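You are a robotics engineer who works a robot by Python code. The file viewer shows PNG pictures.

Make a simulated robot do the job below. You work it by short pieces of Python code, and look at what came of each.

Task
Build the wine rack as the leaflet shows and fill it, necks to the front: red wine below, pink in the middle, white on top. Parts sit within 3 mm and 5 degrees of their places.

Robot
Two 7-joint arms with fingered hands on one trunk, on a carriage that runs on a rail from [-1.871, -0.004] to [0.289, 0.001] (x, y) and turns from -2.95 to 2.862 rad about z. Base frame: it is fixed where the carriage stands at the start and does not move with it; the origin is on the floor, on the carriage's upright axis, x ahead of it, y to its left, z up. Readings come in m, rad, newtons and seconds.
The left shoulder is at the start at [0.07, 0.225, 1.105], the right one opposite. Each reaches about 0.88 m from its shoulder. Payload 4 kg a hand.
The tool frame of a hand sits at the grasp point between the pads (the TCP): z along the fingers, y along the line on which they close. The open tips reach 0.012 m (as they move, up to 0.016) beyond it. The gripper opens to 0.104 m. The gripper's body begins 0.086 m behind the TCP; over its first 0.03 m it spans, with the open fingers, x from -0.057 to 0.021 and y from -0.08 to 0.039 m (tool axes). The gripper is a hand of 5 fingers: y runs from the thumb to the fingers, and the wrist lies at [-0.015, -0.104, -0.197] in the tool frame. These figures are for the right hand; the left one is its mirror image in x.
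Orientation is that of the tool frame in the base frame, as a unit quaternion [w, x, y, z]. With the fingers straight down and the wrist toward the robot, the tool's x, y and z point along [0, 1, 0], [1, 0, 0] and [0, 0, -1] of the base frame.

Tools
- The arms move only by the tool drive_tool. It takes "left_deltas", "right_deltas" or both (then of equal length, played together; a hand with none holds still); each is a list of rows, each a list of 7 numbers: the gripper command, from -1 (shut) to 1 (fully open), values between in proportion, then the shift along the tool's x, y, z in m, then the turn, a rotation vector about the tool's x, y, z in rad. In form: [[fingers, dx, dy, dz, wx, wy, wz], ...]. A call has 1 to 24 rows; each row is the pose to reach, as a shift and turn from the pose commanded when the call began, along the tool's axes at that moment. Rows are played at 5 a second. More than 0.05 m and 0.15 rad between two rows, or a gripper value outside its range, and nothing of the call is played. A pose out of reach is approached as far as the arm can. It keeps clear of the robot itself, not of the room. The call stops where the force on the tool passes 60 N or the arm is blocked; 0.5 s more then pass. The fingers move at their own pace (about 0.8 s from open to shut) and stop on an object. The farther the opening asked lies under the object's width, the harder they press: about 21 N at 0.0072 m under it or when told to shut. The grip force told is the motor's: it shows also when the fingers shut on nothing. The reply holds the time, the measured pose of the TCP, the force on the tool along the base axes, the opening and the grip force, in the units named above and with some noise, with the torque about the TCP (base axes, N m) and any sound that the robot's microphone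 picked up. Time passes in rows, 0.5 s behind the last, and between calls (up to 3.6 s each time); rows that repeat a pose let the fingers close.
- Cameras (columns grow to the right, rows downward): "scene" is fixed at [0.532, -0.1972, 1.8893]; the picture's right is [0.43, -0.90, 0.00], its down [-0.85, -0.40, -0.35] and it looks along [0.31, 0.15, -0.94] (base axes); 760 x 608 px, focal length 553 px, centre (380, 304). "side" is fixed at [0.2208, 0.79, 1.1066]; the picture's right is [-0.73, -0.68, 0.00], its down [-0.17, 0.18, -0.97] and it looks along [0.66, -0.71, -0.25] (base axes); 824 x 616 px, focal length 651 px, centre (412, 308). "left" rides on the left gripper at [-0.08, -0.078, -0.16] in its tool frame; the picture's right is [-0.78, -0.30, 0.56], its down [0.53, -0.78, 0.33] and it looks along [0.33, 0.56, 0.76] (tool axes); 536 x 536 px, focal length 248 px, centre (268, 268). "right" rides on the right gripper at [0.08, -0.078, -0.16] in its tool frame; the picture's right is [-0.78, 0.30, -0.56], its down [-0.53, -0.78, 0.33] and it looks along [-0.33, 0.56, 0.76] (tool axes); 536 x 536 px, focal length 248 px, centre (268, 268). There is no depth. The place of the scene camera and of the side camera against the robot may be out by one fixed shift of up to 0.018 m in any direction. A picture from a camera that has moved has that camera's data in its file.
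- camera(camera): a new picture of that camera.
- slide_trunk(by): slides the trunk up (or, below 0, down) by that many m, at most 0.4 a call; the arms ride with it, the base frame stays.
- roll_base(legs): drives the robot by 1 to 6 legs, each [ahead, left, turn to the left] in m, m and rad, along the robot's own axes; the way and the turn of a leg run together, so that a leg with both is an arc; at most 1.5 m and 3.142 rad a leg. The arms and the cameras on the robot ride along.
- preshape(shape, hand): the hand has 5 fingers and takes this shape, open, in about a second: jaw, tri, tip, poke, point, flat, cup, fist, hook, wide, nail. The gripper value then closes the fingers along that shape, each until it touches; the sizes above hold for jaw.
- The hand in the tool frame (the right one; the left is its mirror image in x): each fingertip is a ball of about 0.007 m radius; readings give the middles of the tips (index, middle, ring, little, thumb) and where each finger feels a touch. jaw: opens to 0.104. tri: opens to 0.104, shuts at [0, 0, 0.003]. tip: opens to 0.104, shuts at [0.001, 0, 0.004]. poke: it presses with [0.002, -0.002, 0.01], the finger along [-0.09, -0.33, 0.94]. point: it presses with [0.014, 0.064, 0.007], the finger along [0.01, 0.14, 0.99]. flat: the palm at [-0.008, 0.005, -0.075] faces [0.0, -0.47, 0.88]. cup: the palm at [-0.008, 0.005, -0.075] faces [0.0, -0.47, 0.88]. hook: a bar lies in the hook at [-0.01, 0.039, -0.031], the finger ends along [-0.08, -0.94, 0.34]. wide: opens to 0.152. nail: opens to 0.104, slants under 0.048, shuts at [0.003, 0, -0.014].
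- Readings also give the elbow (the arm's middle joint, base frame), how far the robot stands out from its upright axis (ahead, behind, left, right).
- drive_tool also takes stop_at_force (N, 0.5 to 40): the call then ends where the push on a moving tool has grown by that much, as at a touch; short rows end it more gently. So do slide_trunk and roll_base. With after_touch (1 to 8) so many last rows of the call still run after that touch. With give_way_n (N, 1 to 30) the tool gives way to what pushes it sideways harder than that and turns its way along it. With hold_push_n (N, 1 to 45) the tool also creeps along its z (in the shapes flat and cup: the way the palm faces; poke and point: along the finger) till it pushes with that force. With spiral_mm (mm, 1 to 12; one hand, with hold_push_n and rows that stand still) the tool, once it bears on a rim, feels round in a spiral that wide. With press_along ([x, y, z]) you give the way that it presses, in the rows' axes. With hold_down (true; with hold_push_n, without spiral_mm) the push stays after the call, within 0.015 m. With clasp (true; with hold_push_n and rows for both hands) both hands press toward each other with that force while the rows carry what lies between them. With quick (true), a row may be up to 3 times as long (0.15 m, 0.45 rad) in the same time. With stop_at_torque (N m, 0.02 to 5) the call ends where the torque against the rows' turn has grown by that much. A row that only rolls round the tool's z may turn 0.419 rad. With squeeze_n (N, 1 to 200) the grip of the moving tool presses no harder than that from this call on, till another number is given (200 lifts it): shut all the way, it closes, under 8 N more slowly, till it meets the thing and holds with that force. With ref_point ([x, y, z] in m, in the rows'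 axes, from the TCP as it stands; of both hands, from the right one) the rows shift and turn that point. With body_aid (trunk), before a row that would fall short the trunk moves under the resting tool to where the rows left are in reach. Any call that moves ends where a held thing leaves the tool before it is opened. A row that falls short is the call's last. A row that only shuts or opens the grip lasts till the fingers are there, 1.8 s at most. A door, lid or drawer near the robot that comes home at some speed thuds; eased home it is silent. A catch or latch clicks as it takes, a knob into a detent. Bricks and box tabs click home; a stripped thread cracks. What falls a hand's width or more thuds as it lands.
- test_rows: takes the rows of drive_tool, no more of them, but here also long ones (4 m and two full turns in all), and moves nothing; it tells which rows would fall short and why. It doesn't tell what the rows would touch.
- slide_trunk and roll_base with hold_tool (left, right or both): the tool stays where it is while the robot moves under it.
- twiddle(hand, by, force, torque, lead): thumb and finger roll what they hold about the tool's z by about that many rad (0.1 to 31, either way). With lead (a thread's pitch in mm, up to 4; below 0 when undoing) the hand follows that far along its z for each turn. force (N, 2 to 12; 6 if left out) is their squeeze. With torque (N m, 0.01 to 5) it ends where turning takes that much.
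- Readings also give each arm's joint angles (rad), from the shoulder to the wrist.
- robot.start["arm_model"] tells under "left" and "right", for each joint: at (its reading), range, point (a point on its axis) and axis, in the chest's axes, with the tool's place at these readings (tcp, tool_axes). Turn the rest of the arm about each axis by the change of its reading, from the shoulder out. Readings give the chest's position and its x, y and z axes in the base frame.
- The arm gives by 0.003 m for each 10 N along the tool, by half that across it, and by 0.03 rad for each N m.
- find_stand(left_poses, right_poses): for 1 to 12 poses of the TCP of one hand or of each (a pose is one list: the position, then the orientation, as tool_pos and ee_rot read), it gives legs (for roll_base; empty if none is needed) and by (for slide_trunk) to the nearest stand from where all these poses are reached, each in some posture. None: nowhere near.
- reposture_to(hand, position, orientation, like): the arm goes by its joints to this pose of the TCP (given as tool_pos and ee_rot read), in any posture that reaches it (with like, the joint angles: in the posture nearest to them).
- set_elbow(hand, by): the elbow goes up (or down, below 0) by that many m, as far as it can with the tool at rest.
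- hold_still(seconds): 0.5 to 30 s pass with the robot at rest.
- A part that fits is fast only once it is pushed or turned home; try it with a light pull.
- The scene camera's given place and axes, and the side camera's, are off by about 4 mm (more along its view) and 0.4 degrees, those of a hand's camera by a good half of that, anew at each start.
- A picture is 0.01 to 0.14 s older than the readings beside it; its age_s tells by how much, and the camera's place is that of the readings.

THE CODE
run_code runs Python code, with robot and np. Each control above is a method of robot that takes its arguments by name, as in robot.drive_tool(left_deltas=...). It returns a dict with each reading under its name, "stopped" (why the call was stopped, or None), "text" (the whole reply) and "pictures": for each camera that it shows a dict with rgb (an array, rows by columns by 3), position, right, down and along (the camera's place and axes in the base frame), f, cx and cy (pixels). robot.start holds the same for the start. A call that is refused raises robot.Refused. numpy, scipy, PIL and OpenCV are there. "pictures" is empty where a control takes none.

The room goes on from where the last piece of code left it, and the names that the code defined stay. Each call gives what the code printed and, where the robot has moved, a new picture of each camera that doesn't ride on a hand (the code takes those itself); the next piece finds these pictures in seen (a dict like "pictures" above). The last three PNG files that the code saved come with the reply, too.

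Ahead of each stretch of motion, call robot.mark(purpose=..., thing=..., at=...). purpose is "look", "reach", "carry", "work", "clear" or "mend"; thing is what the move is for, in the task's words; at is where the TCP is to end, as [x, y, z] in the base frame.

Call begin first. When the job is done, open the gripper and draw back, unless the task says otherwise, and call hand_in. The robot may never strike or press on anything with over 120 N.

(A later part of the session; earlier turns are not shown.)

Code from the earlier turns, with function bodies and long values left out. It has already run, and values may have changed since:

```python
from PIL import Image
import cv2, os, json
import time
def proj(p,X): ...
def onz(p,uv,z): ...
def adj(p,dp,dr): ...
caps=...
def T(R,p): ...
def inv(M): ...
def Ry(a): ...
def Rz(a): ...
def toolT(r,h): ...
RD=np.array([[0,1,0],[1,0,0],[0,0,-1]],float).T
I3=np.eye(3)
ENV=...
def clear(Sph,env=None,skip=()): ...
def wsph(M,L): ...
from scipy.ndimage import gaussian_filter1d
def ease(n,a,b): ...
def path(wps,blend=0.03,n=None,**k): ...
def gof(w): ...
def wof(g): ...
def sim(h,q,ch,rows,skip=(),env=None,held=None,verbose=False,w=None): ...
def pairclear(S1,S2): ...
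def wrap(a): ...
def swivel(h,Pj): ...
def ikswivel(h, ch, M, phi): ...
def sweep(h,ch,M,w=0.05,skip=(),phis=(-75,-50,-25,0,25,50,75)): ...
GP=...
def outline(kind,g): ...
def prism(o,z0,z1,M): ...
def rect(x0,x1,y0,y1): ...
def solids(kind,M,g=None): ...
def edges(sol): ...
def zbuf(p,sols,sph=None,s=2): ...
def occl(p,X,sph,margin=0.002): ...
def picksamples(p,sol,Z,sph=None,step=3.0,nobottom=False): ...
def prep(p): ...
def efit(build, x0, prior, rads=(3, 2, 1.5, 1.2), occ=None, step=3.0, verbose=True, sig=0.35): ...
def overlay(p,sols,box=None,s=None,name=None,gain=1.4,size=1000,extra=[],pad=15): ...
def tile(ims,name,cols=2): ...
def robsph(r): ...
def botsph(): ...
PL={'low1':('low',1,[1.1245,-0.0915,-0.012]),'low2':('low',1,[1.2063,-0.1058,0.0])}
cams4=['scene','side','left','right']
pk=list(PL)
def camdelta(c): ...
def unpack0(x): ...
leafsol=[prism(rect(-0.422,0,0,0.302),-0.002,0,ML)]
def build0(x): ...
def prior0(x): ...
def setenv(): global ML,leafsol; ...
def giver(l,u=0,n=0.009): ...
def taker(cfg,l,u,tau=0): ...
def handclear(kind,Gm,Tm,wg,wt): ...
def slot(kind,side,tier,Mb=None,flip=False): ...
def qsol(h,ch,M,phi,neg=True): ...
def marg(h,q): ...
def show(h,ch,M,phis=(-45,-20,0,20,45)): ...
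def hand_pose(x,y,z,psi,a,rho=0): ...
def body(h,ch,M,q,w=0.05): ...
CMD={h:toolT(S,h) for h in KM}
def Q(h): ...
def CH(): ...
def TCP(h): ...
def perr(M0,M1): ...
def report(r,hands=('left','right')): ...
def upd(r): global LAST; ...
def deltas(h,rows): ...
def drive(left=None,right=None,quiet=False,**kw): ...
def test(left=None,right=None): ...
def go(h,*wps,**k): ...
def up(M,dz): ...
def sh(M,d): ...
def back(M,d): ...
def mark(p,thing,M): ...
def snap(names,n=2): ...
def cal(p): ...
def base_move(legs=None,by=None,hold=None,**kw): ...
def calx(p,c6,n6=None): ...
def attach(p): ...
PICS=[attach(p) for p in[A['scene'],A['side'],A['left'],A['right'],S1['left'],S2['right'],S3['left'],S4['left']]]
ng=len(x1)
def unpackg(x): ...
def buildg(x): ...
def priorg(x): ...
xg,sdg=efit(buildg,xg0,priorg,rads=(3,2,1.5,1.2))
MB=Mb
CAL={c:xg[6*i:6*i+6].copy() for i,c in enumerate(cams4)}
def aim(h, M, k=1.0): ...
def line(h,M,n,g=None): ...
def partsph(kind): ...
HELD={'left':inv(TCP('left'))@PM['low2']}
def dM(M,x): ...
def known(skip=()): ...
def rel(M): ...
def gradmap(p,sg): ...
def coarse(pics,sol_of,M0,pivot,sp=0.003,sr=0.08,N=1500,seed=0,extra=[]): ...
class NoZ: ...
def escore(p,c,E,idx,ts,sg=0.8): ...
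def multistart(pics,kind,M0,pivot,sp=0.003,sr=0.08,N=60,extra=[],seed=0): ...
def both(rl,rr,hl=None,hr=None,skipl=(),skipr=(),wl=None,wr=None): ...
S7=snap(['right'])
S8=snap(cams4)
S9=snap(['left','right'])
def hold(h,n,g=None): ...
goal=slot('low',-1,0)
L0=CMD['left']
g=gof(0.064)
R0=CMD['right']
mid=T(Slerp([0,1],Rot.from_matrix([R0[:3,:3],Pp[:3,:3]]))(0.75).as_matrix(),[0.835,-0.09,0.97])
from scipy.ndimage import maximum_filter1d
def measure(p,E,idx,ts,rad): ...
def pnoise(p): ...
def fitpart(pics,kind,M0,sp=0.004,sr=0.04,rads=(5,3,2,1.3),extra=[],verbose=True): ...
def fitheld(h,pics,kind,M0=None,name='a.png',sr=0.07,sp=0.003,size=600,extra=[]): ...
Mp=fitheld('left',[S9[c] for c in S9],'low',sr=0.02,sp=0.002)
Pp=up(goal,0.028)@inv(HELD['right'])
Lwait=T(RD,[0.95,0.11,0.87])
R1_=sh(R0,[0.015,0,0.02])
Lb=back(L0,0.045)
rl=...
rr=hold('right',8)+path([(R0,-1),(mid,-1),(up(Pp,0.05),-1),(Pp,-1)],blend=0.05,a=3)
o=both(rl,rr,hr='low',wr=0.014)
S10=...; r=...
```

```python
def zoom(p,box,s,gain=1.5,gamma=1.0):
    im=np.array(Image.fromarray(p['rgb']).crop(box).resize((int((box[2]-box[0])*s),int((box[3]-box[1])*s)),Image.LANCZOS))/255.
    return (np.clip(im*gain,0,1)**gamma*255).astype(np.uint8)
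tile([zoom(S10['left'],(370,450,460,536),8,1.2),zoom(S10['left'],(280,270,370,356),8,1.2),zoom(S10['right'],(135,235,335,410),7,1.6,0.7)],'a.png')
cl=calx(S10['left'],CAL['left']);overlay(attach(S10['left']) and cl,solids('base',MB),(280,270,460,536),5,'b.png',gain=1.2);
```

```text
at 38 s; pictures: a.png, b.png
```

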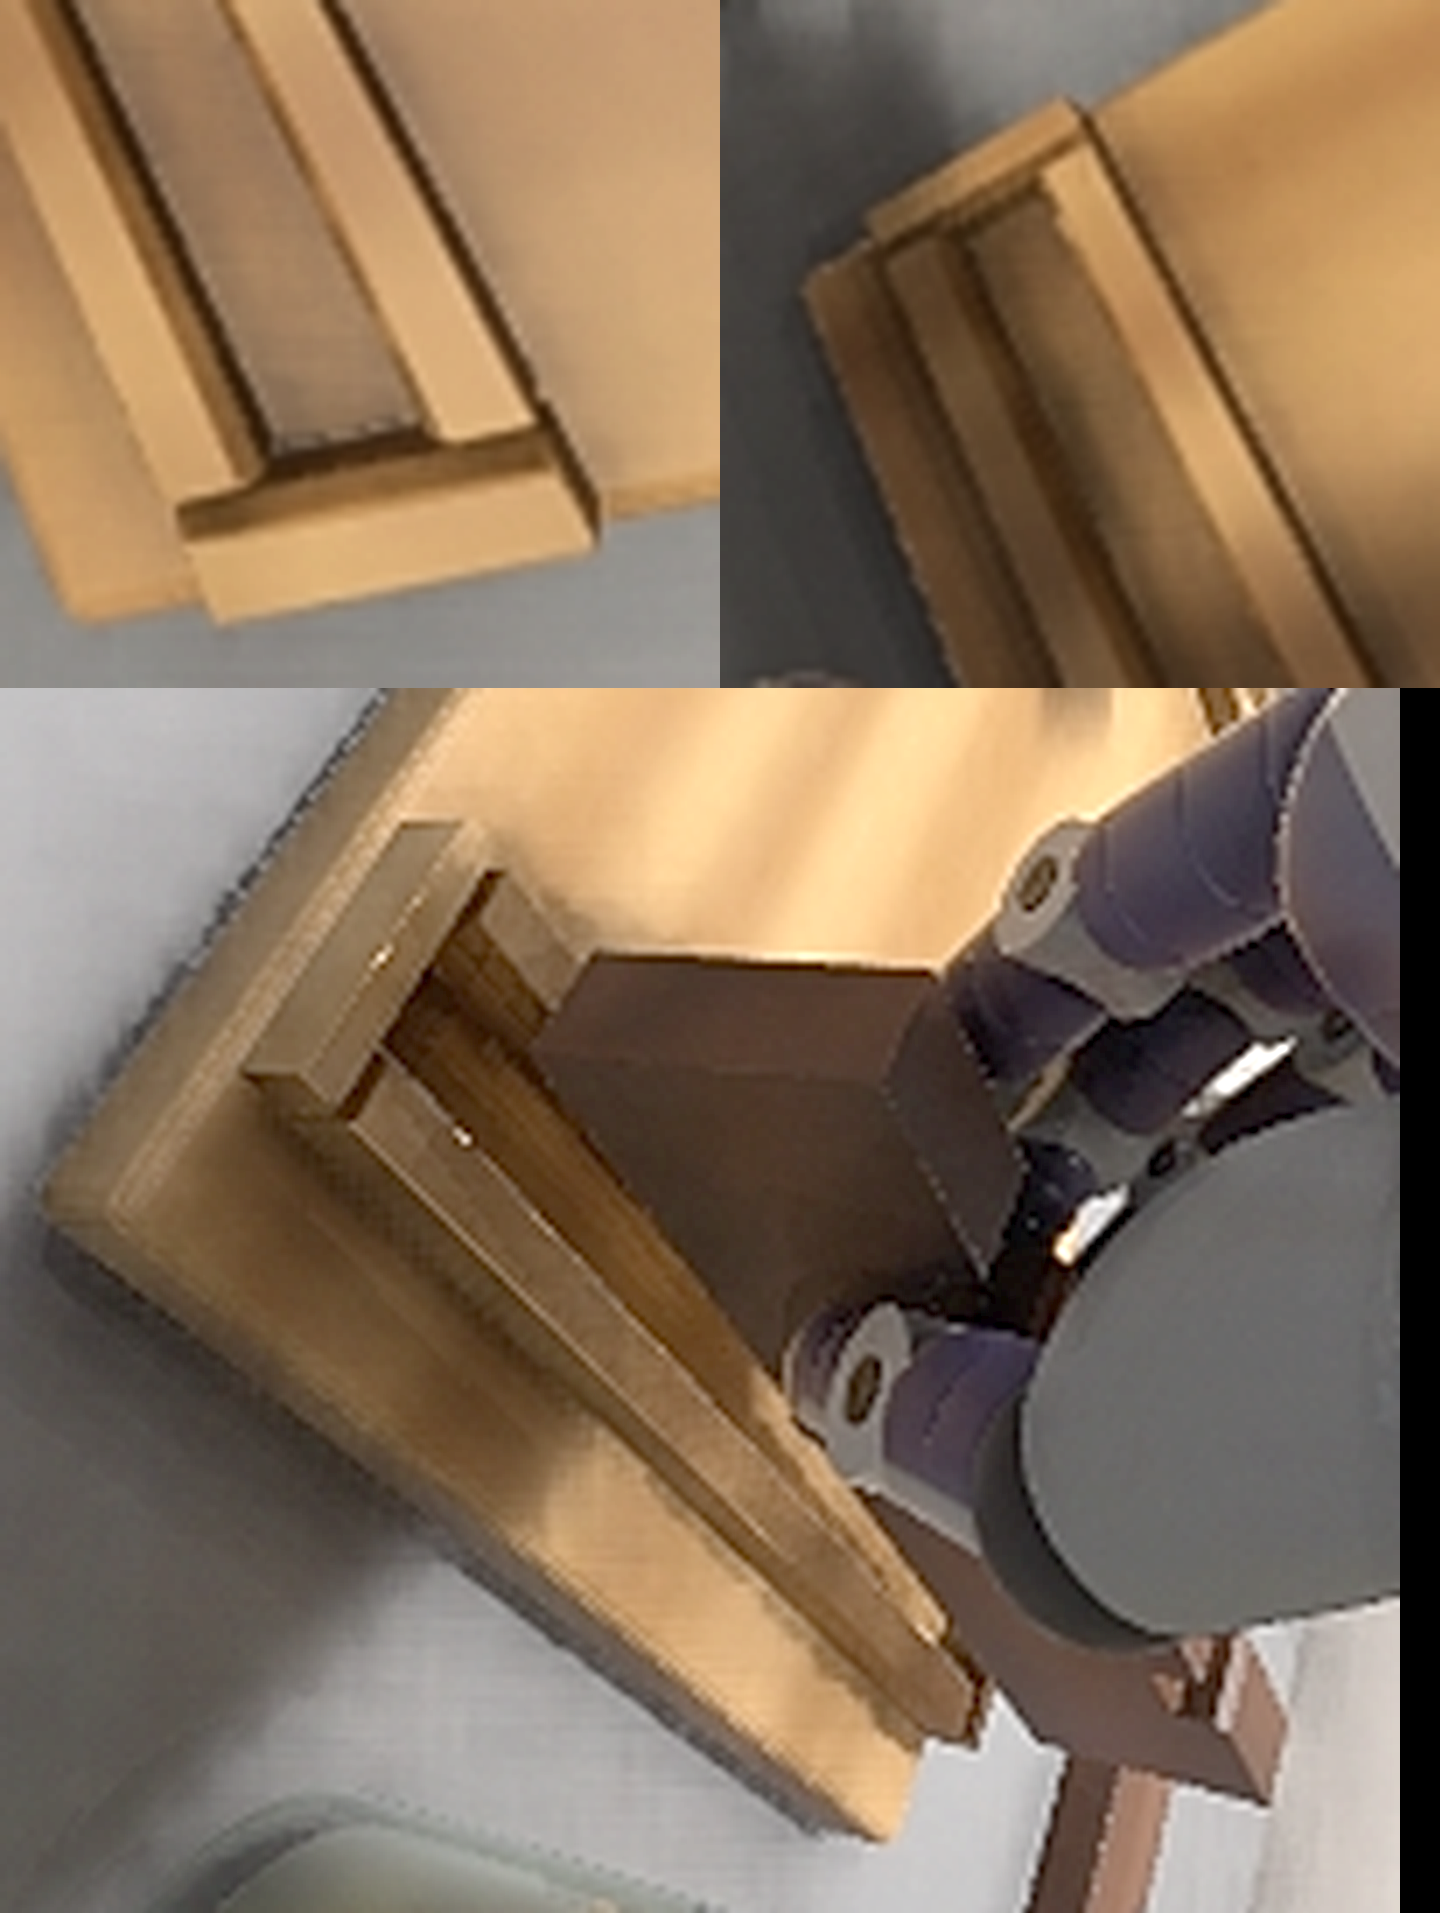

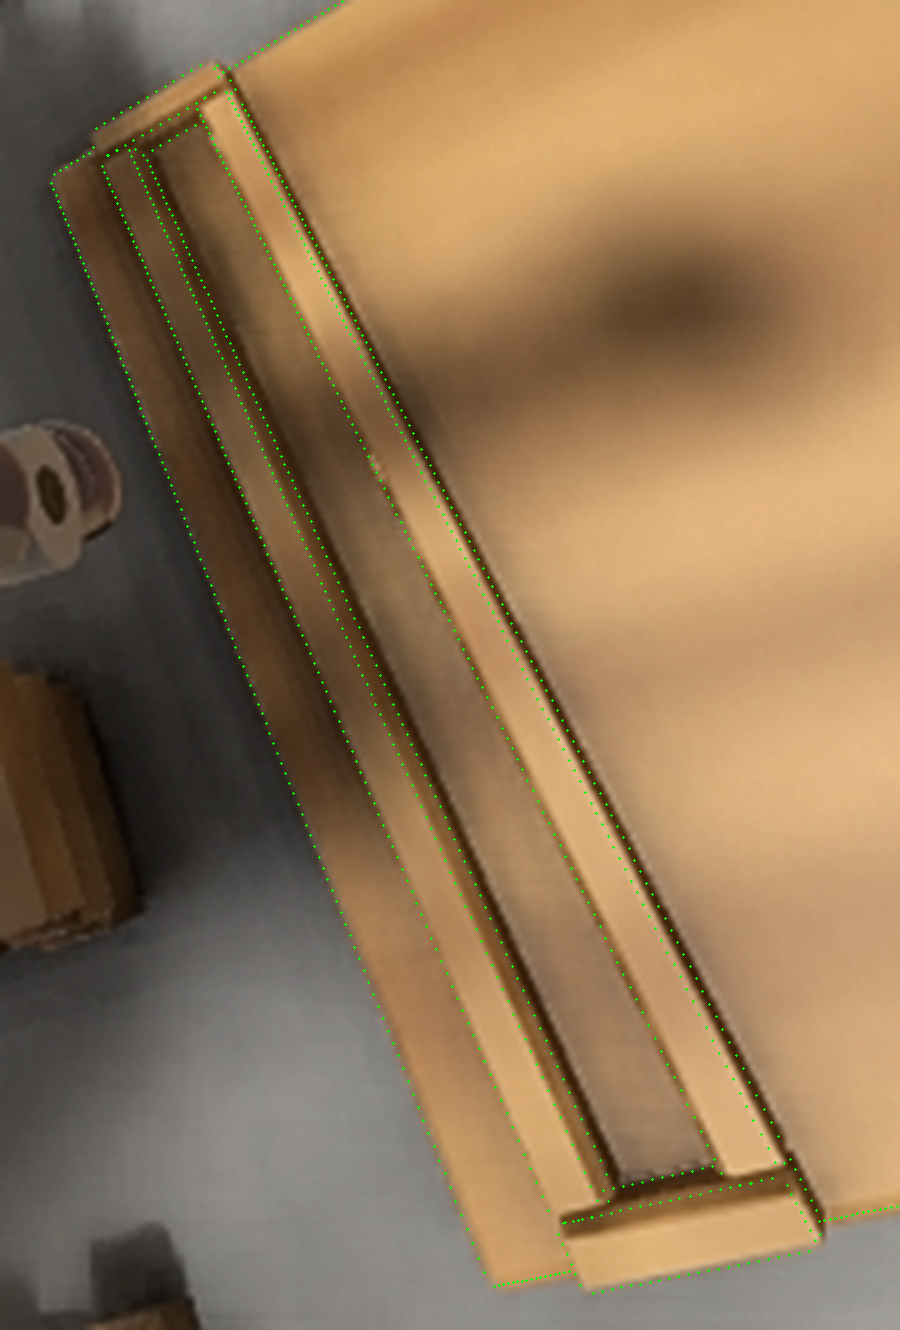

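```python
GP.update(gw=0.015,gc=0.0025,gh=0.004,rw=0.0095,gl=0.181)
def solids(kind,M,g=None):
    g=GP if g is None else g
    if kind=='base':
        L=[prism(rect(-g['bL']/2,g['bL']/2,-g['bW']/2,g['bW']/2),-g['bt'],0,M)]
        pr=[(0,0),(g['rw'],0),(g['rw'],g['rh']),(g['gc'],g['rh']),(0,g['rh']-g['gh'])];a=g['gw']/2;b=a+g['rw'];l=g['gl']/2
        for s in(-1,1):
            c=s*g['sy']
            for d,o,hl in(((0,1),(0,c+a),l),((0,-1),(0,c-a),l),((1,0),(l,c),b),((-1,0),(-l,c),b)):
                x=np.array([d[0],d[1],0.]);y=np.array([0,0,1.]);L.append(prism(pr,-hl,hl,M@T(np.c_[x,y,np.cross(x,y)],[o[0],o[1],0])))
        return L
    return [prism(outline(kind,g),-g['t']/2,g['t']/2,M)]
def efit(build,x0,prior,rads=(3,2,1.5,1.2),occ=None,step=3.0,verbose=True,sig=0.35,has=None):
    x=np.array(x0,float)
    for rad in rads:
        ps,objs,extra=build(x);Es=[edges(s)[0] for s,nb in objs];ms=[]
        for ci,p in enumerate(ps):
            use=[oi for oi in range(len(objs)) if has is None or has(ci,oi)]
            Z=zbuf(p,[q for oi in use for q in objs[oi][0]]+extra)
            for oi in use:
                idx,ts=picksamples(p,objs[oi][0],Z,p.get('sph'),step,objs[oi][1])
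                if len(idx): ms.append((ci,oi,idx,ts)+measure(p,Es[oi],idx,ts,rad))
        def dres(x):
            ps,objs,_=build(x);Es=[edges(s)[0] for s,nb in objs]
            return np.concatenate([((proj(ps[ci],Es[oi][idx,0]+(Es[oi][idx,1]-Es[oi][idx,0])*ts[:,None])-uv)*nr).sum(1) for ci,oi,idx,ts,uv,nr,w in ms])
        W0=np.concatenate([m[6]*ps[m[0]].get('wt',1) for m in ms]);r0=dres(x);p0=prior(x);J=np.zeros((len(r0),len(x)));Jp=np.zeros((len(p0),len(x)))
        for i in range(len(x)):
            y=x.copy();y[i]+=1e-5;J[:,i]=(dres(y)-r0)/1e-5;Jp[:,i]=(prior(y)-p0)/1e-5
        dx=np.zeros(len(x))
        for it in range(12):
            r=r0+J@dx;w=W0/(1+(r/(0.35*rad))**2)/sig**2/6;Hs=J.T@(J*w[:,None])+Jp.T@Jp;dx=-np.linalg.solve(Hs,J.T@(w*r0)+Jp.T@p0)
        x=x+dx
    r=r0+J@dx;ci=np.concatenate([np.full(len(m[2]),m[0]) for m in ms])
    if verbose: print('fit:',[(int((W0[ci==c]>0.2).sum()),round(float(np.median(np.abs(r[(ci==c)&(W0>0.2)]))),2) if ((ci==c)&(W0>0.2)).any() else None) for c in range(len(ps))])
    global COV;COV=np.linalg.inv(Hs)
    return x,np.sqrt(np.diag(COV))
def masked(p,M,kind):
    q=dict(attach(p));Lh=GP[kind+'L']/2;H=GP[kind+'H']/2
    q['sph']=np.r_[q['sph'],wsph(M,np.array([[x,y,0,0.011] for x in np.arange(-Lh,Lh+.005,0.01) for y in np.arange(-H,H+.005,0.01)]))];return q
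Mh=TCP('right')@HELD['right']
PICS=PICS[:8]+[masked(S7['right'],toolT(S7['right']['state'],'left')@HELD['left'],'low'),masked(S8['right'],Mp,'low'),masked(S10['left'],Mh,'low'),masked(S10['right'],Mh,'low')]
gk=['t','nw','nm','nd','nc','railL','railH','tallL','tallH','lowL','lowH','sy','sx','scw','scd','pitch','bL','bW','bt','rh','gw','rw','gl','gc','gh'];o=24+len(gk)
xg0=np.r_[xg[:24],[GP[k] for k in gk],xg[24+23:ng],np.zeros(6*(len(PICS)-2))];ng=o+4+3*len(pk);x0=xg0[:ng].copy()
def priorg(x):
    n=x[ng:].reshape(-1,6);return np.r_[prior0(x[:ng]),n[:,:3].ravel()/0.0007,n[:,3:].ravel()/0.002]
t0=time.time();xg,sdg=efit(buildg,xg0,priorg,rads=(3,2,1.5,1.2),has=lambda ci,oi:not(ci>=8 and oi==1+pk.index('low2')));print(time.time()-t0)
ps,g1,zt,Mb,Ms=unpackg(xg)
print(xg[:24].reshape(4,6)*1000);print(xg[ng:].reshape(-1,6)*1000);print({k:(round(float(v)*1000,2),round(float(s)*1000,2)) for (k,v),s in zip(g1.items(),sdg[24:])});print(xg[o:o+4],sdg[o:o+4]);print(dict(zip(pk,xg[o+4:ng].reshape(-1,3))))
```

```text
fit: [(1224, 0.13), (1548, 0.17), (872, 0.21), (847, 0.18), (416, 0.16), (1014, 0.12), (1207, 0.19), (320, 0.13), (370, 0.22), (664, 0.2), (1206, 0.17), (967, 0.25)]
24.944113969802856
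[[-2.8757  6.7025  5.2423  3.5424  6.8658  1.5825]
 [-3.8188  3.19    2.4935  3.6446 -0.4147  0.5621]
 [-0.0253  0.8617 -1.638   0.0842  1.9611 -4.5867]
 [-1.5058 -1.2456  0.1489  0.4884 -1.5519 -0.6238]]
[[-0.0447  0.0521  0.2996 -0.3375 -1.4153 -0.3362]
 [ 0.3614  0.277   0.1683  1.4748 -0.5604 -0.8147]
 [ 0.2269 -0.1831 -0.1385 -1.1169  0.9843  0.5023]
 [-0.3324 -0.0404  0.2474 -0.2016  1.2077 -0.4587]
 [-0.1784 -0.0732  0.6534 -0.023  -0.9699  1.1316]
 [-0.1394 -0.3067 -0.2456  0.0094  0.008  -0.3593]
 [ 0.1395 -0.0349 -0.0635 -0.585  -0.1418  0.1199]
 [ 0.0351 -0.186  -0.3816 -0.7662  0.4442 -0.5639]
 [ 0.1002  0.6102 -0.401  -1.5577  0.6466  0.2926]
 [-0.1173 -0.1234 -0.1521 -0.9176  0.2814  2.1882]]
{'t': (13.67, 0.04), 'nw': (14.55, 0.24), 'nm': (17.29, 0.29), 'nd': (7.82, 0.11), 'nc': (2.13, 0.68), 'railL': (289.96, 0.36), 'railH': (41.9, 0.14), 'tallL': (149.56, 0.29), 'tallH': (89.61, 0.23), 'lowL': (179.36, 0.32), 'lowH': (39.66, 0.11), 'sy': (119.98, 0.12), 'sx': (49.89, 0.14), 'scw': (26.28, 0.34), 'scd': (14.69, 0.23), 'pitch': (73.91, 0.28), 'bL': (198.25, 0.24), 'bW': (308.1, 0.33), 'bt': (14.36, 0.14), 'rh': (10.73, 0.12), 'gw': (15.82, 0.14), 'rw': (8.81, 0.09), 'gl': (181.73, 0.27), 'gc': (1.48, 0.08), 'gh': (5.6, 1.89)}
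[ 0.7582  0.8935 -0.0029  0.0039] [0.0012 0.0006 0.0006 0.001 ]
{'low1': array([ 1.1188, -0.0897, -0.0079]), 'low2': array([ 1.1994, -0.1035,  0.003 ]), 'r1_1': array([0.774 , 0.3558, 0.0071]), 'r2_1': array([ 0.8746,  0.341 , -0.0234]), 'r1_2': array([0.7752, 0.3543, 0.0451]), 'r2_2': array([ 0.8748,  0.339 , -0.0044]), 'r1_3': array([0.7744, 0.3529, 0.0489]), 'r2_3': array([0.875 , 0.3382, 0.0166]), 'tA_1': array([0.9757, 0.4882, 0.02  ]), 'tB_1': array([0.9825, 0.3073, 0.0057]), 'tA_2': array([0.9754, 0.4869, 0.0372]), 'tB_2': array([0.9824, 0.3062, 0.0254])}
at 38 s; pictures: none, as the robot has not moved
```

```python
GP.update({k:float(v) for k,v in g1.items()});GP.update(nw=0.0148,nm=0.018,nc=0.002,nd=0.0079,gh=0.004);ZT=zt;MB=Mb;PM={k:v for k,v in Ms.items() if k!='low2'};B=dict(zip(cams4,ps[:4]));CAL={c:xg[6*i:6*i+6].copy() for i,c in enumerate(cams4)}
setenv();BOT={k:onz(B['scene'],caps[k],ZT+.236)[:2] for k in caps}
for k in BOT: ENV[k]=('bottle',T(I3,[*BOT[k],ZT]),None)
RACK={}   # name -> (kind, pose)
def scenefit(pics,free,fixed_skip=(),rads=(3,2,1.5,1.2),name='a.png',size=620,show=None,loose=True,gain=1.7):
    # free: list of (kind,M0,sp,sr); the base, placed parts and loose parts anchor the pictures
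    ps=[attach(p) for p in pics];cs=[calx(p,CAL[p['name']]) for p in ps];n=len(ps);k=np.array([pnoise(p) for p in ps]);m=6*len(free)
    fx=[(solids('base',MB),False)]+[(solids(kd,M),False) for nm,(kd,M) in RACK.items() if nm not in fixed_skip]
    ls=[(solids(PL[q][0],PM[q]),True) for q in PM if q not in fixed_skip]
    if loose: fx+=ls
    ex=leafsol+([] if loose else [q for s,_ in ls for q in s]);Ef=[edges(s) for s,_ in fx]
    def build(x): return [adj(c,x[m+6*i:m+3+6*i],x[m+3+6*i:m+6+6*i]) for i,c in enumerate(cs)],[(solids(f[0],dM(f[1],x[6*i:6*i+6])),False) for i,f in enumerate(free)]+fx,ex
    sg=np.r_[np.concatenate([np.r_[np.ones(3)*f[2],np.ones(3)*f[3]] for f in free]) if free else [],k.ravel()]
    x,s=efit(build,np.zeros(m+6*n),lambda x:x/sg,rads=rads)
    Ms_=[dM(f[1],x[6*i:6*i+6]) for i,f in enumerate(free)];cs2,objs,_=build(x)
    for i in range(len(free)): print('  obj',i,free[i][0],'moved',np.round(x[6*i:6*i+6]*1000,1),'sd',np.round(s[6*i:6*i+6]*1000,1))
    print('  pic shifts',np.round(x[m:].reshape(-1,6)*1000,1).tolist())
    if name:
        show=range(len(free)) if show is None else show
        tile([overlay(c,[q for i in show for q in objs[i][0]],gain=gain,size=size,extra=[q for i in range(len(objs)) if i not in show for q in objs[i][0]]+ex,pad=20) for c in cs2],name)
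    return Ms_,cs2
def racksol(): return solids('base',MB)+[q for kd,M in RACK.values() for q in solids(kd,M)]
def measure_held(h,pics,kind,goal,sr=0.03,sp=0.002,**kw):
    M0=TCP(h)@HELD[h];M1=multistart(pics,kind,M0,TCP(h)[:3,3],sp,sr,extra=racksol(),N=40)
    (Mp,),cs=scenefit(pics,[(kind,M1,0.004,0.04)],**kw);print('  in-hand change',rel(inv(M0)@Mp),' part vs goal',rel(inv(goal)@Mp));HELD[h]=inv(TCP(h))@Mp
    return Mp
goal=slot('low',-1,0)
Mp=measure_held('right',[S10[c] for c in('scene','side','right')],'low',goal)
```

```text
{'TL': array([1.1976, 0.468 , 1.0224]), 'TR': array([1.2036, 0.0485, 1.0234]), 'BR': array([1.055 , 0.0458, 0.762 ])}
multi [  1.4  -1.6   0.4  20.4  16.1 -46.7] [0.72 0.72 0.71 0.62 0.55 0.51 0.5  0.49]
fit: [(639, 0.13), (1345, 0.18), (1031, 0.24)]
  obj 0 low moved [-0.3  0.1 -0.1  3.4 -1.5  1.2] sd [0.3 0.2 0.2 6.4 2.2 2. ]
  pic shifts [[0.0, 0.1, 0.1, -0.0, -0.0, 0.0], [-0.0, -0.1, -0.1, -0.2, -0.0, 0.1], [-0.1, -0.1, -0.3, -0.8, 0.1, 2.0]]
  in-hand change [ 0.9 -0.5  3.5  1.4 -2.6 -0.8]  part vs goal [ 3.5 24.5  4.4  1.5 -2.6 -0.7]
at 38 s; pictures: a.png
```

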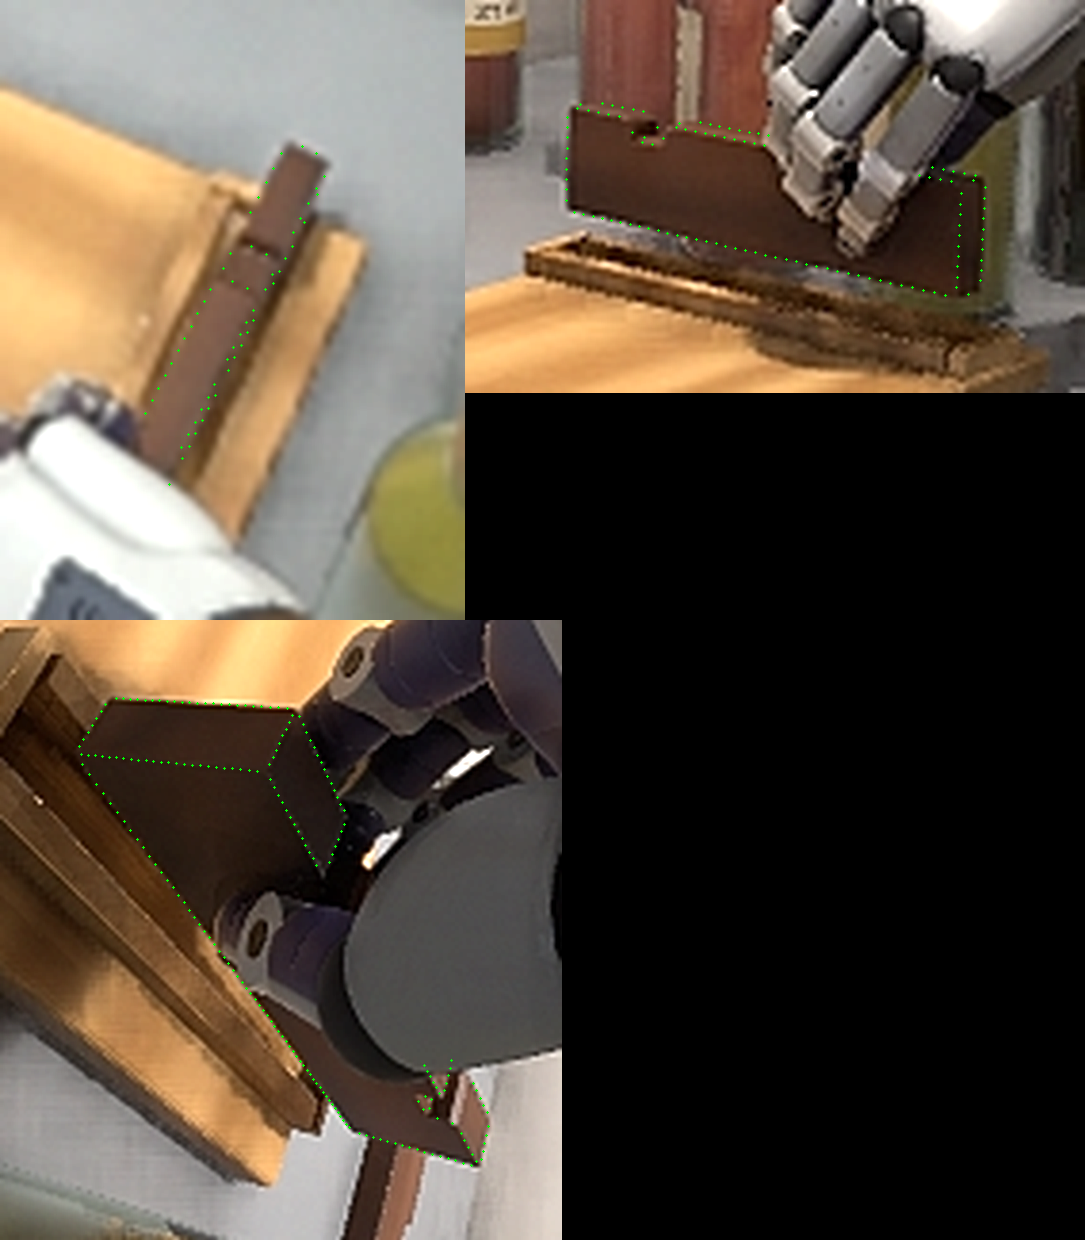

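```python
def cmd_for(h,Mp,target): return target@inv(Mp)@CMD[h]
Mc=cmd_for('right',Mp,up(goal,0.0135))
r=drive(right=line('right',Mc,3))
S11=snap(['scene','side','right'])
Mp=measure_held('right',list(S11.values()),'low',goal,sr=0.01,sp=0.001)
```

```text
t 38.7 stopped: None | base [0.2905, 0.0022, -0.443] z 1.105
  * right_touch : [[0.0065, 0.007, 0.0039], [-0.0114, 0.0043, 0.0041], [-0.0269, 0.0039, 0.0006], None, [-0.0011, -0.0074, 0.0039]]
  * right joints allow a turn about the tool's z of : [0.349, -2.793]
  right [0.8468, -0.1224, 0.8123] err [ 1.4 -0.8 -0.2  4.5  1.5 -7.1] F [0.1, 0.8, -0.8] Tq [0.01, 0.01, -0.01] open 0.0059 grip 21.0 
     q [ 1.39  0.26 -1.67  1.46  1.7  -0.62 -1.24] elb [0.5213, -0.4342, 1.0415] sw -0
multi [ 0.7 -0.6 -0.7 -4.4  1.   1.6] [0.7  0.7  0.68 0.68 0.67 0.67 0.67 0.67]
fit: [(661, 0.13), (1296, 0.19), (973, 0.22)]
  obj 0 low moved [-0.6  0.9  0.2  4.4 -0.8  2.4] sd [0.3 0.2 0.2 6.6 2.4 2. ]
  pic shifts [[0.1, 0.1, 0.1, -0.0, -0.0, 0.1], [-0.1, -0.0, -0.1, -0.2, -0.0, 0.1], [-0.2, 0.7, -0.2, 0.4, 0.2, 1.7]]
  in-hand change [ 0.  -0.6 -0.4 -0.   0.2 -0. ]  part vs goal [ 0.6 14.   0.1  0.1 -0.1 -0.2]
at 39 s; pictures: scene, side, a.png
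```

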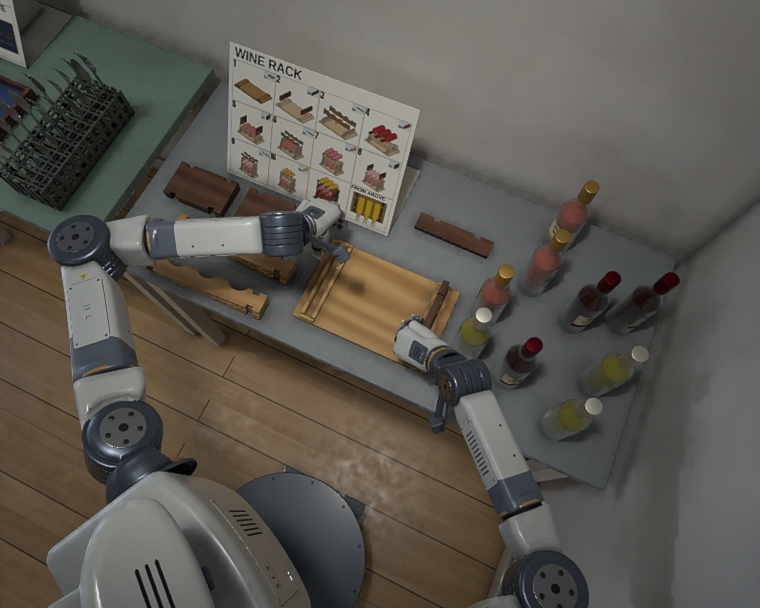

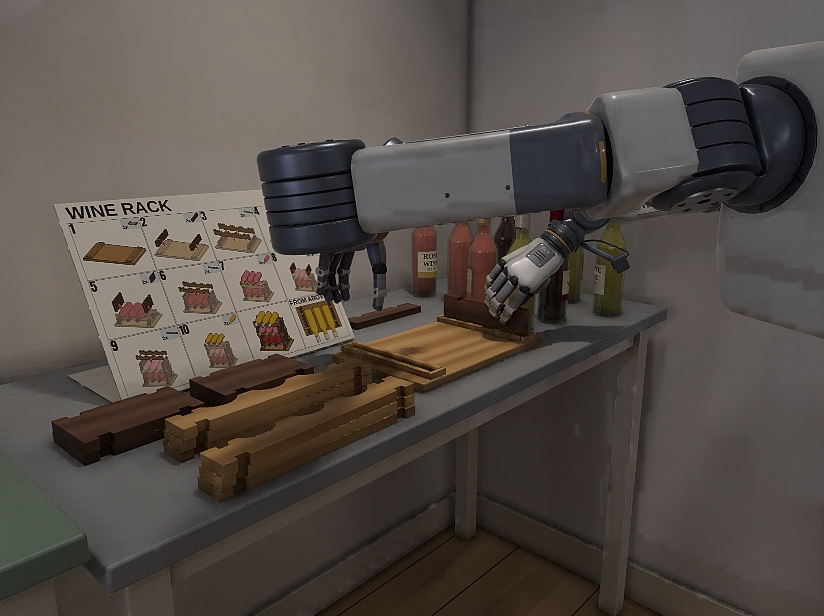

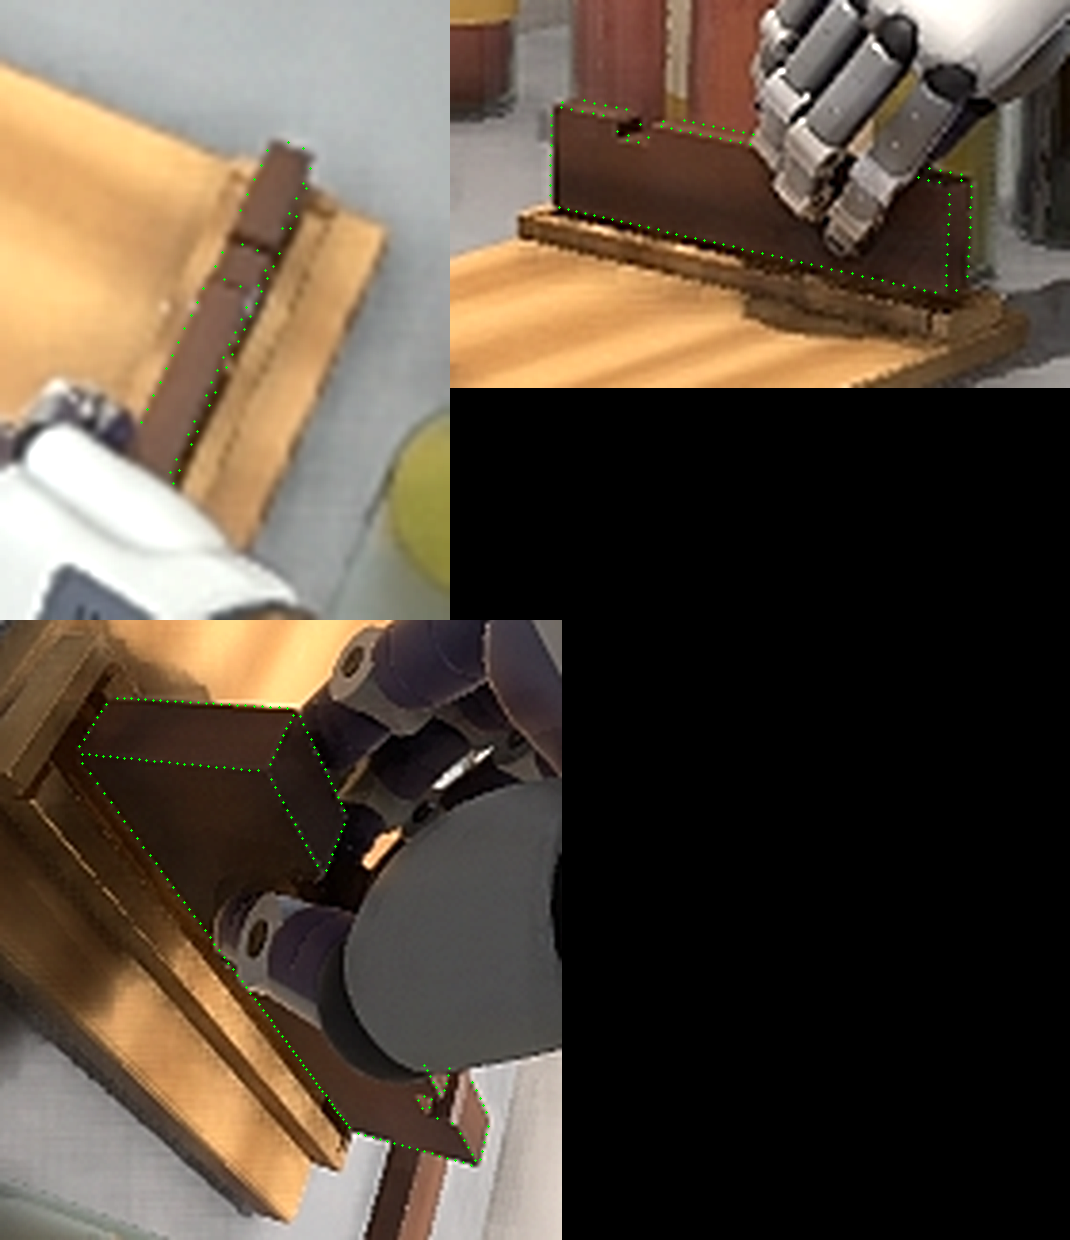

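```python
mark('work','low side board into its groove',goal@inv(HELD['right']))
Mc=cmd_for('right',Mp,up(goal,-0.004))
r=drive(right=path([(CMD['right'],-1),(Mc,-1)],n=5,a=0,b=1),stop_at_force=8);print(r['text'][:200])
S12=snap(['scene','side','right'])
Mp=measure_held('right',list(S12.values()),'low',goal,sr=0.01,sp=0.001)
```

```text
t 40.3 stopped: stopped in row 5 (right hand): the force on the tool changed by as much as was asked; the commanded pose now lies on the row's line, as far along as the tool got | base [0.2905, 0.0022, -0.443] z 1.1049
  * right_touch : [[0.0071, 0.0079, 0.0051], [-0.0101, 0.0046, 0.0042], [-0.027, 0.0038, -0.0001], None, [-0.0016, -0.0078, 0.0033]]
  * right joints allow a turn about the tool's z of : [1.92, -2.793]
  * stopped in row 5 (right hand) : the force on the tool changed by as much as was asked; the commanded pose now lies on the row's line, as far along as the tool got
  right [0.847, -0.1228, 0.8029] err [0. 0. 0. 0. 0. 0.] F [0.4, -0.2, 1.2] Tq [0.0, -0.01, -0.01] open 0.0055 grip 20.7 
     q [ 1.37  0.26 -1.67  1.46  1.67 -0.61 -1.24] elb [0.5203, -0.4366, 1.0342] sw -1
t: 40.3
left_tool_pos: [0.9475, 0.1302, 0.8704]
left_ee_rot: [0.002, 0.706, 0.708, 0.001]
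left_ft_force: [0.1, 0.6, -0.6]
left_wrist_torque: [0.02, 0.0, 0.06]
left_opening: 0.0656
left_grip_force: 0.1
multi [ -0.2   0.2  -1.3 -10.2   2.1  -0.2] [0.72 0.72 0.72 0.72 0.72 0.72 0.72 0.72]
fit: [(657, 0.13), (1272, 0.18), (952, 0.25)]
  obj 0 low moved [-0.4  0.4  0.1 -9.2  0.   1.7] sd [ 0.4  0.2  0.2 11.7  2.6  2.3]
  pic shifts [[0.0, -0.0, 0.2, -0.0, -0.0, 0.1], [-0.1, 0.0, -0.0, -0.1, -0.0, -0.0], [-0.3, -0.2, 0.4, -0.2, 0.8, 2.5]]
  in-hand change [-0.6 -1.3 -0.5 -1.1  0.1 -0.1]  part vs goal [ 0.3  3.8 -0.1 -1.1  0.1  0.3]
at 40 s; pictures: scene, side, a.png
```

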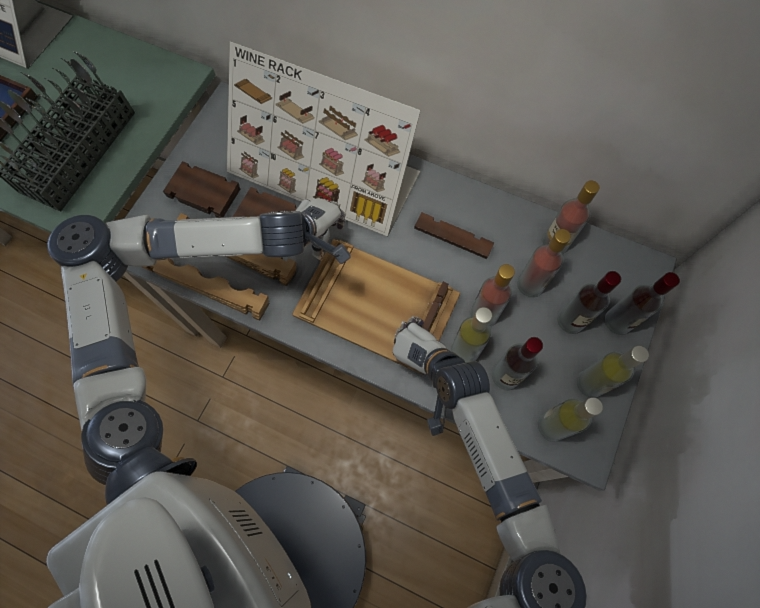

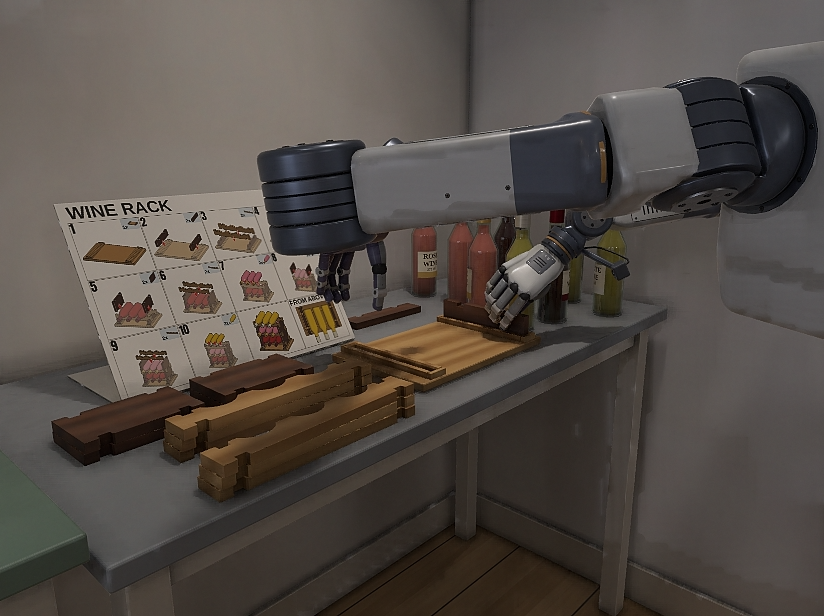

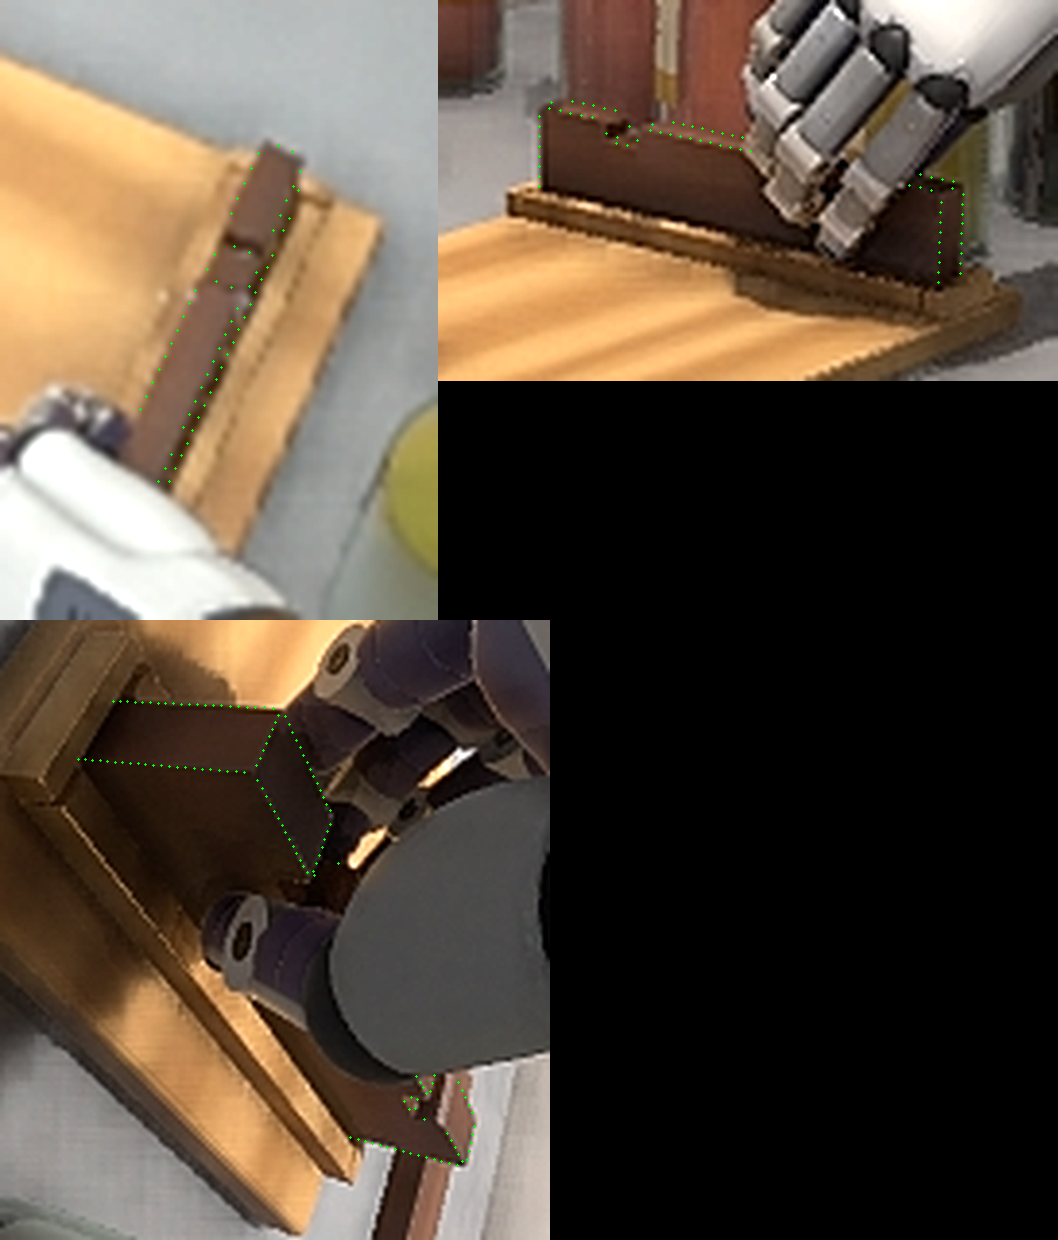

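```python
def press(h,F,n=6,**kw):
    d=CMD[h][:3,:3].T@np.array([0,0,-1.]);z0=TCP(h)[2,3]
    r=drive(**{h:hold(h,n)},hold_push_n=F,press_along=[float(v) for v in d],**kw);print('sank',round((z0-TCP(h)[2,3])*1000,1));return r
r=press('right',16,7)
S13=snap(['scene','side','right'])
Mp=measure_held('right',list(S13.values()),'low',goal,sr=0.01,sp=0.0015)
```

```text
t 41.9 stopped: None | base [0.2905, 0.0022, -0.443] z 1.104
  * left_mean force : [0.07, -0.08, -0.05]
  * right_mean force : [-0.89, -0.27, 12.73]
  * right_touch : [[0.0088, 0.008, 0.0082], [-0.0109, 0.0048, 0.0041], [-0.0273, 0.0037, 0.0003], None, [-0.0005, -0.0088, 0.0024]]
  * right joints allow a turn about the tool's z of : [1.92, -2.793]
  right [0.8468, -0.122, 0.8011] err [0. 0. 0. 0. 0. 0.] F [-1.1, -0.7, 15.7] Tq [0.19, 0.1, -0.08] open 0.0054 grip 20.9 
     q [ 1.36  0.26 -1.67  1.46  1.67 -0.6  -1.25] elb [0.5195, -0.4356, 1.0304] sw -1
sank 1.8
multi [ 0.5 -0.8  1.5 -8.   6.5 -0.8] [0.74 0.74 0.74 0.74 0.74 0.74 0.74 0.74]
fit: [(652, 0.13), (1274, 0.19), (936, 0.24)]
  obj 0 low moved [ -0.1   0.1  -0.1 -14.5   1.8   2.6] sd [ 0.4  0.2  0.2 11.4  2.6  2.4]
  pic shifts [[0.0, 0.0, 0.1, -0.0, -0.0, 0.1], [-0.0, -0.0, -0.1, -0.1, -0.0, 0.0], [0.5, 0.2, 0.0, -1.6, 0.7, 1.6]]
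  in-hand change [ 0.4  1.   0.8 -1.3  0.1 -0.5]  part vs goal [ 0.5  3.4 -0.  -2.   0.1  0.2]
at 42 s; pictures: scene, side, a.png
```

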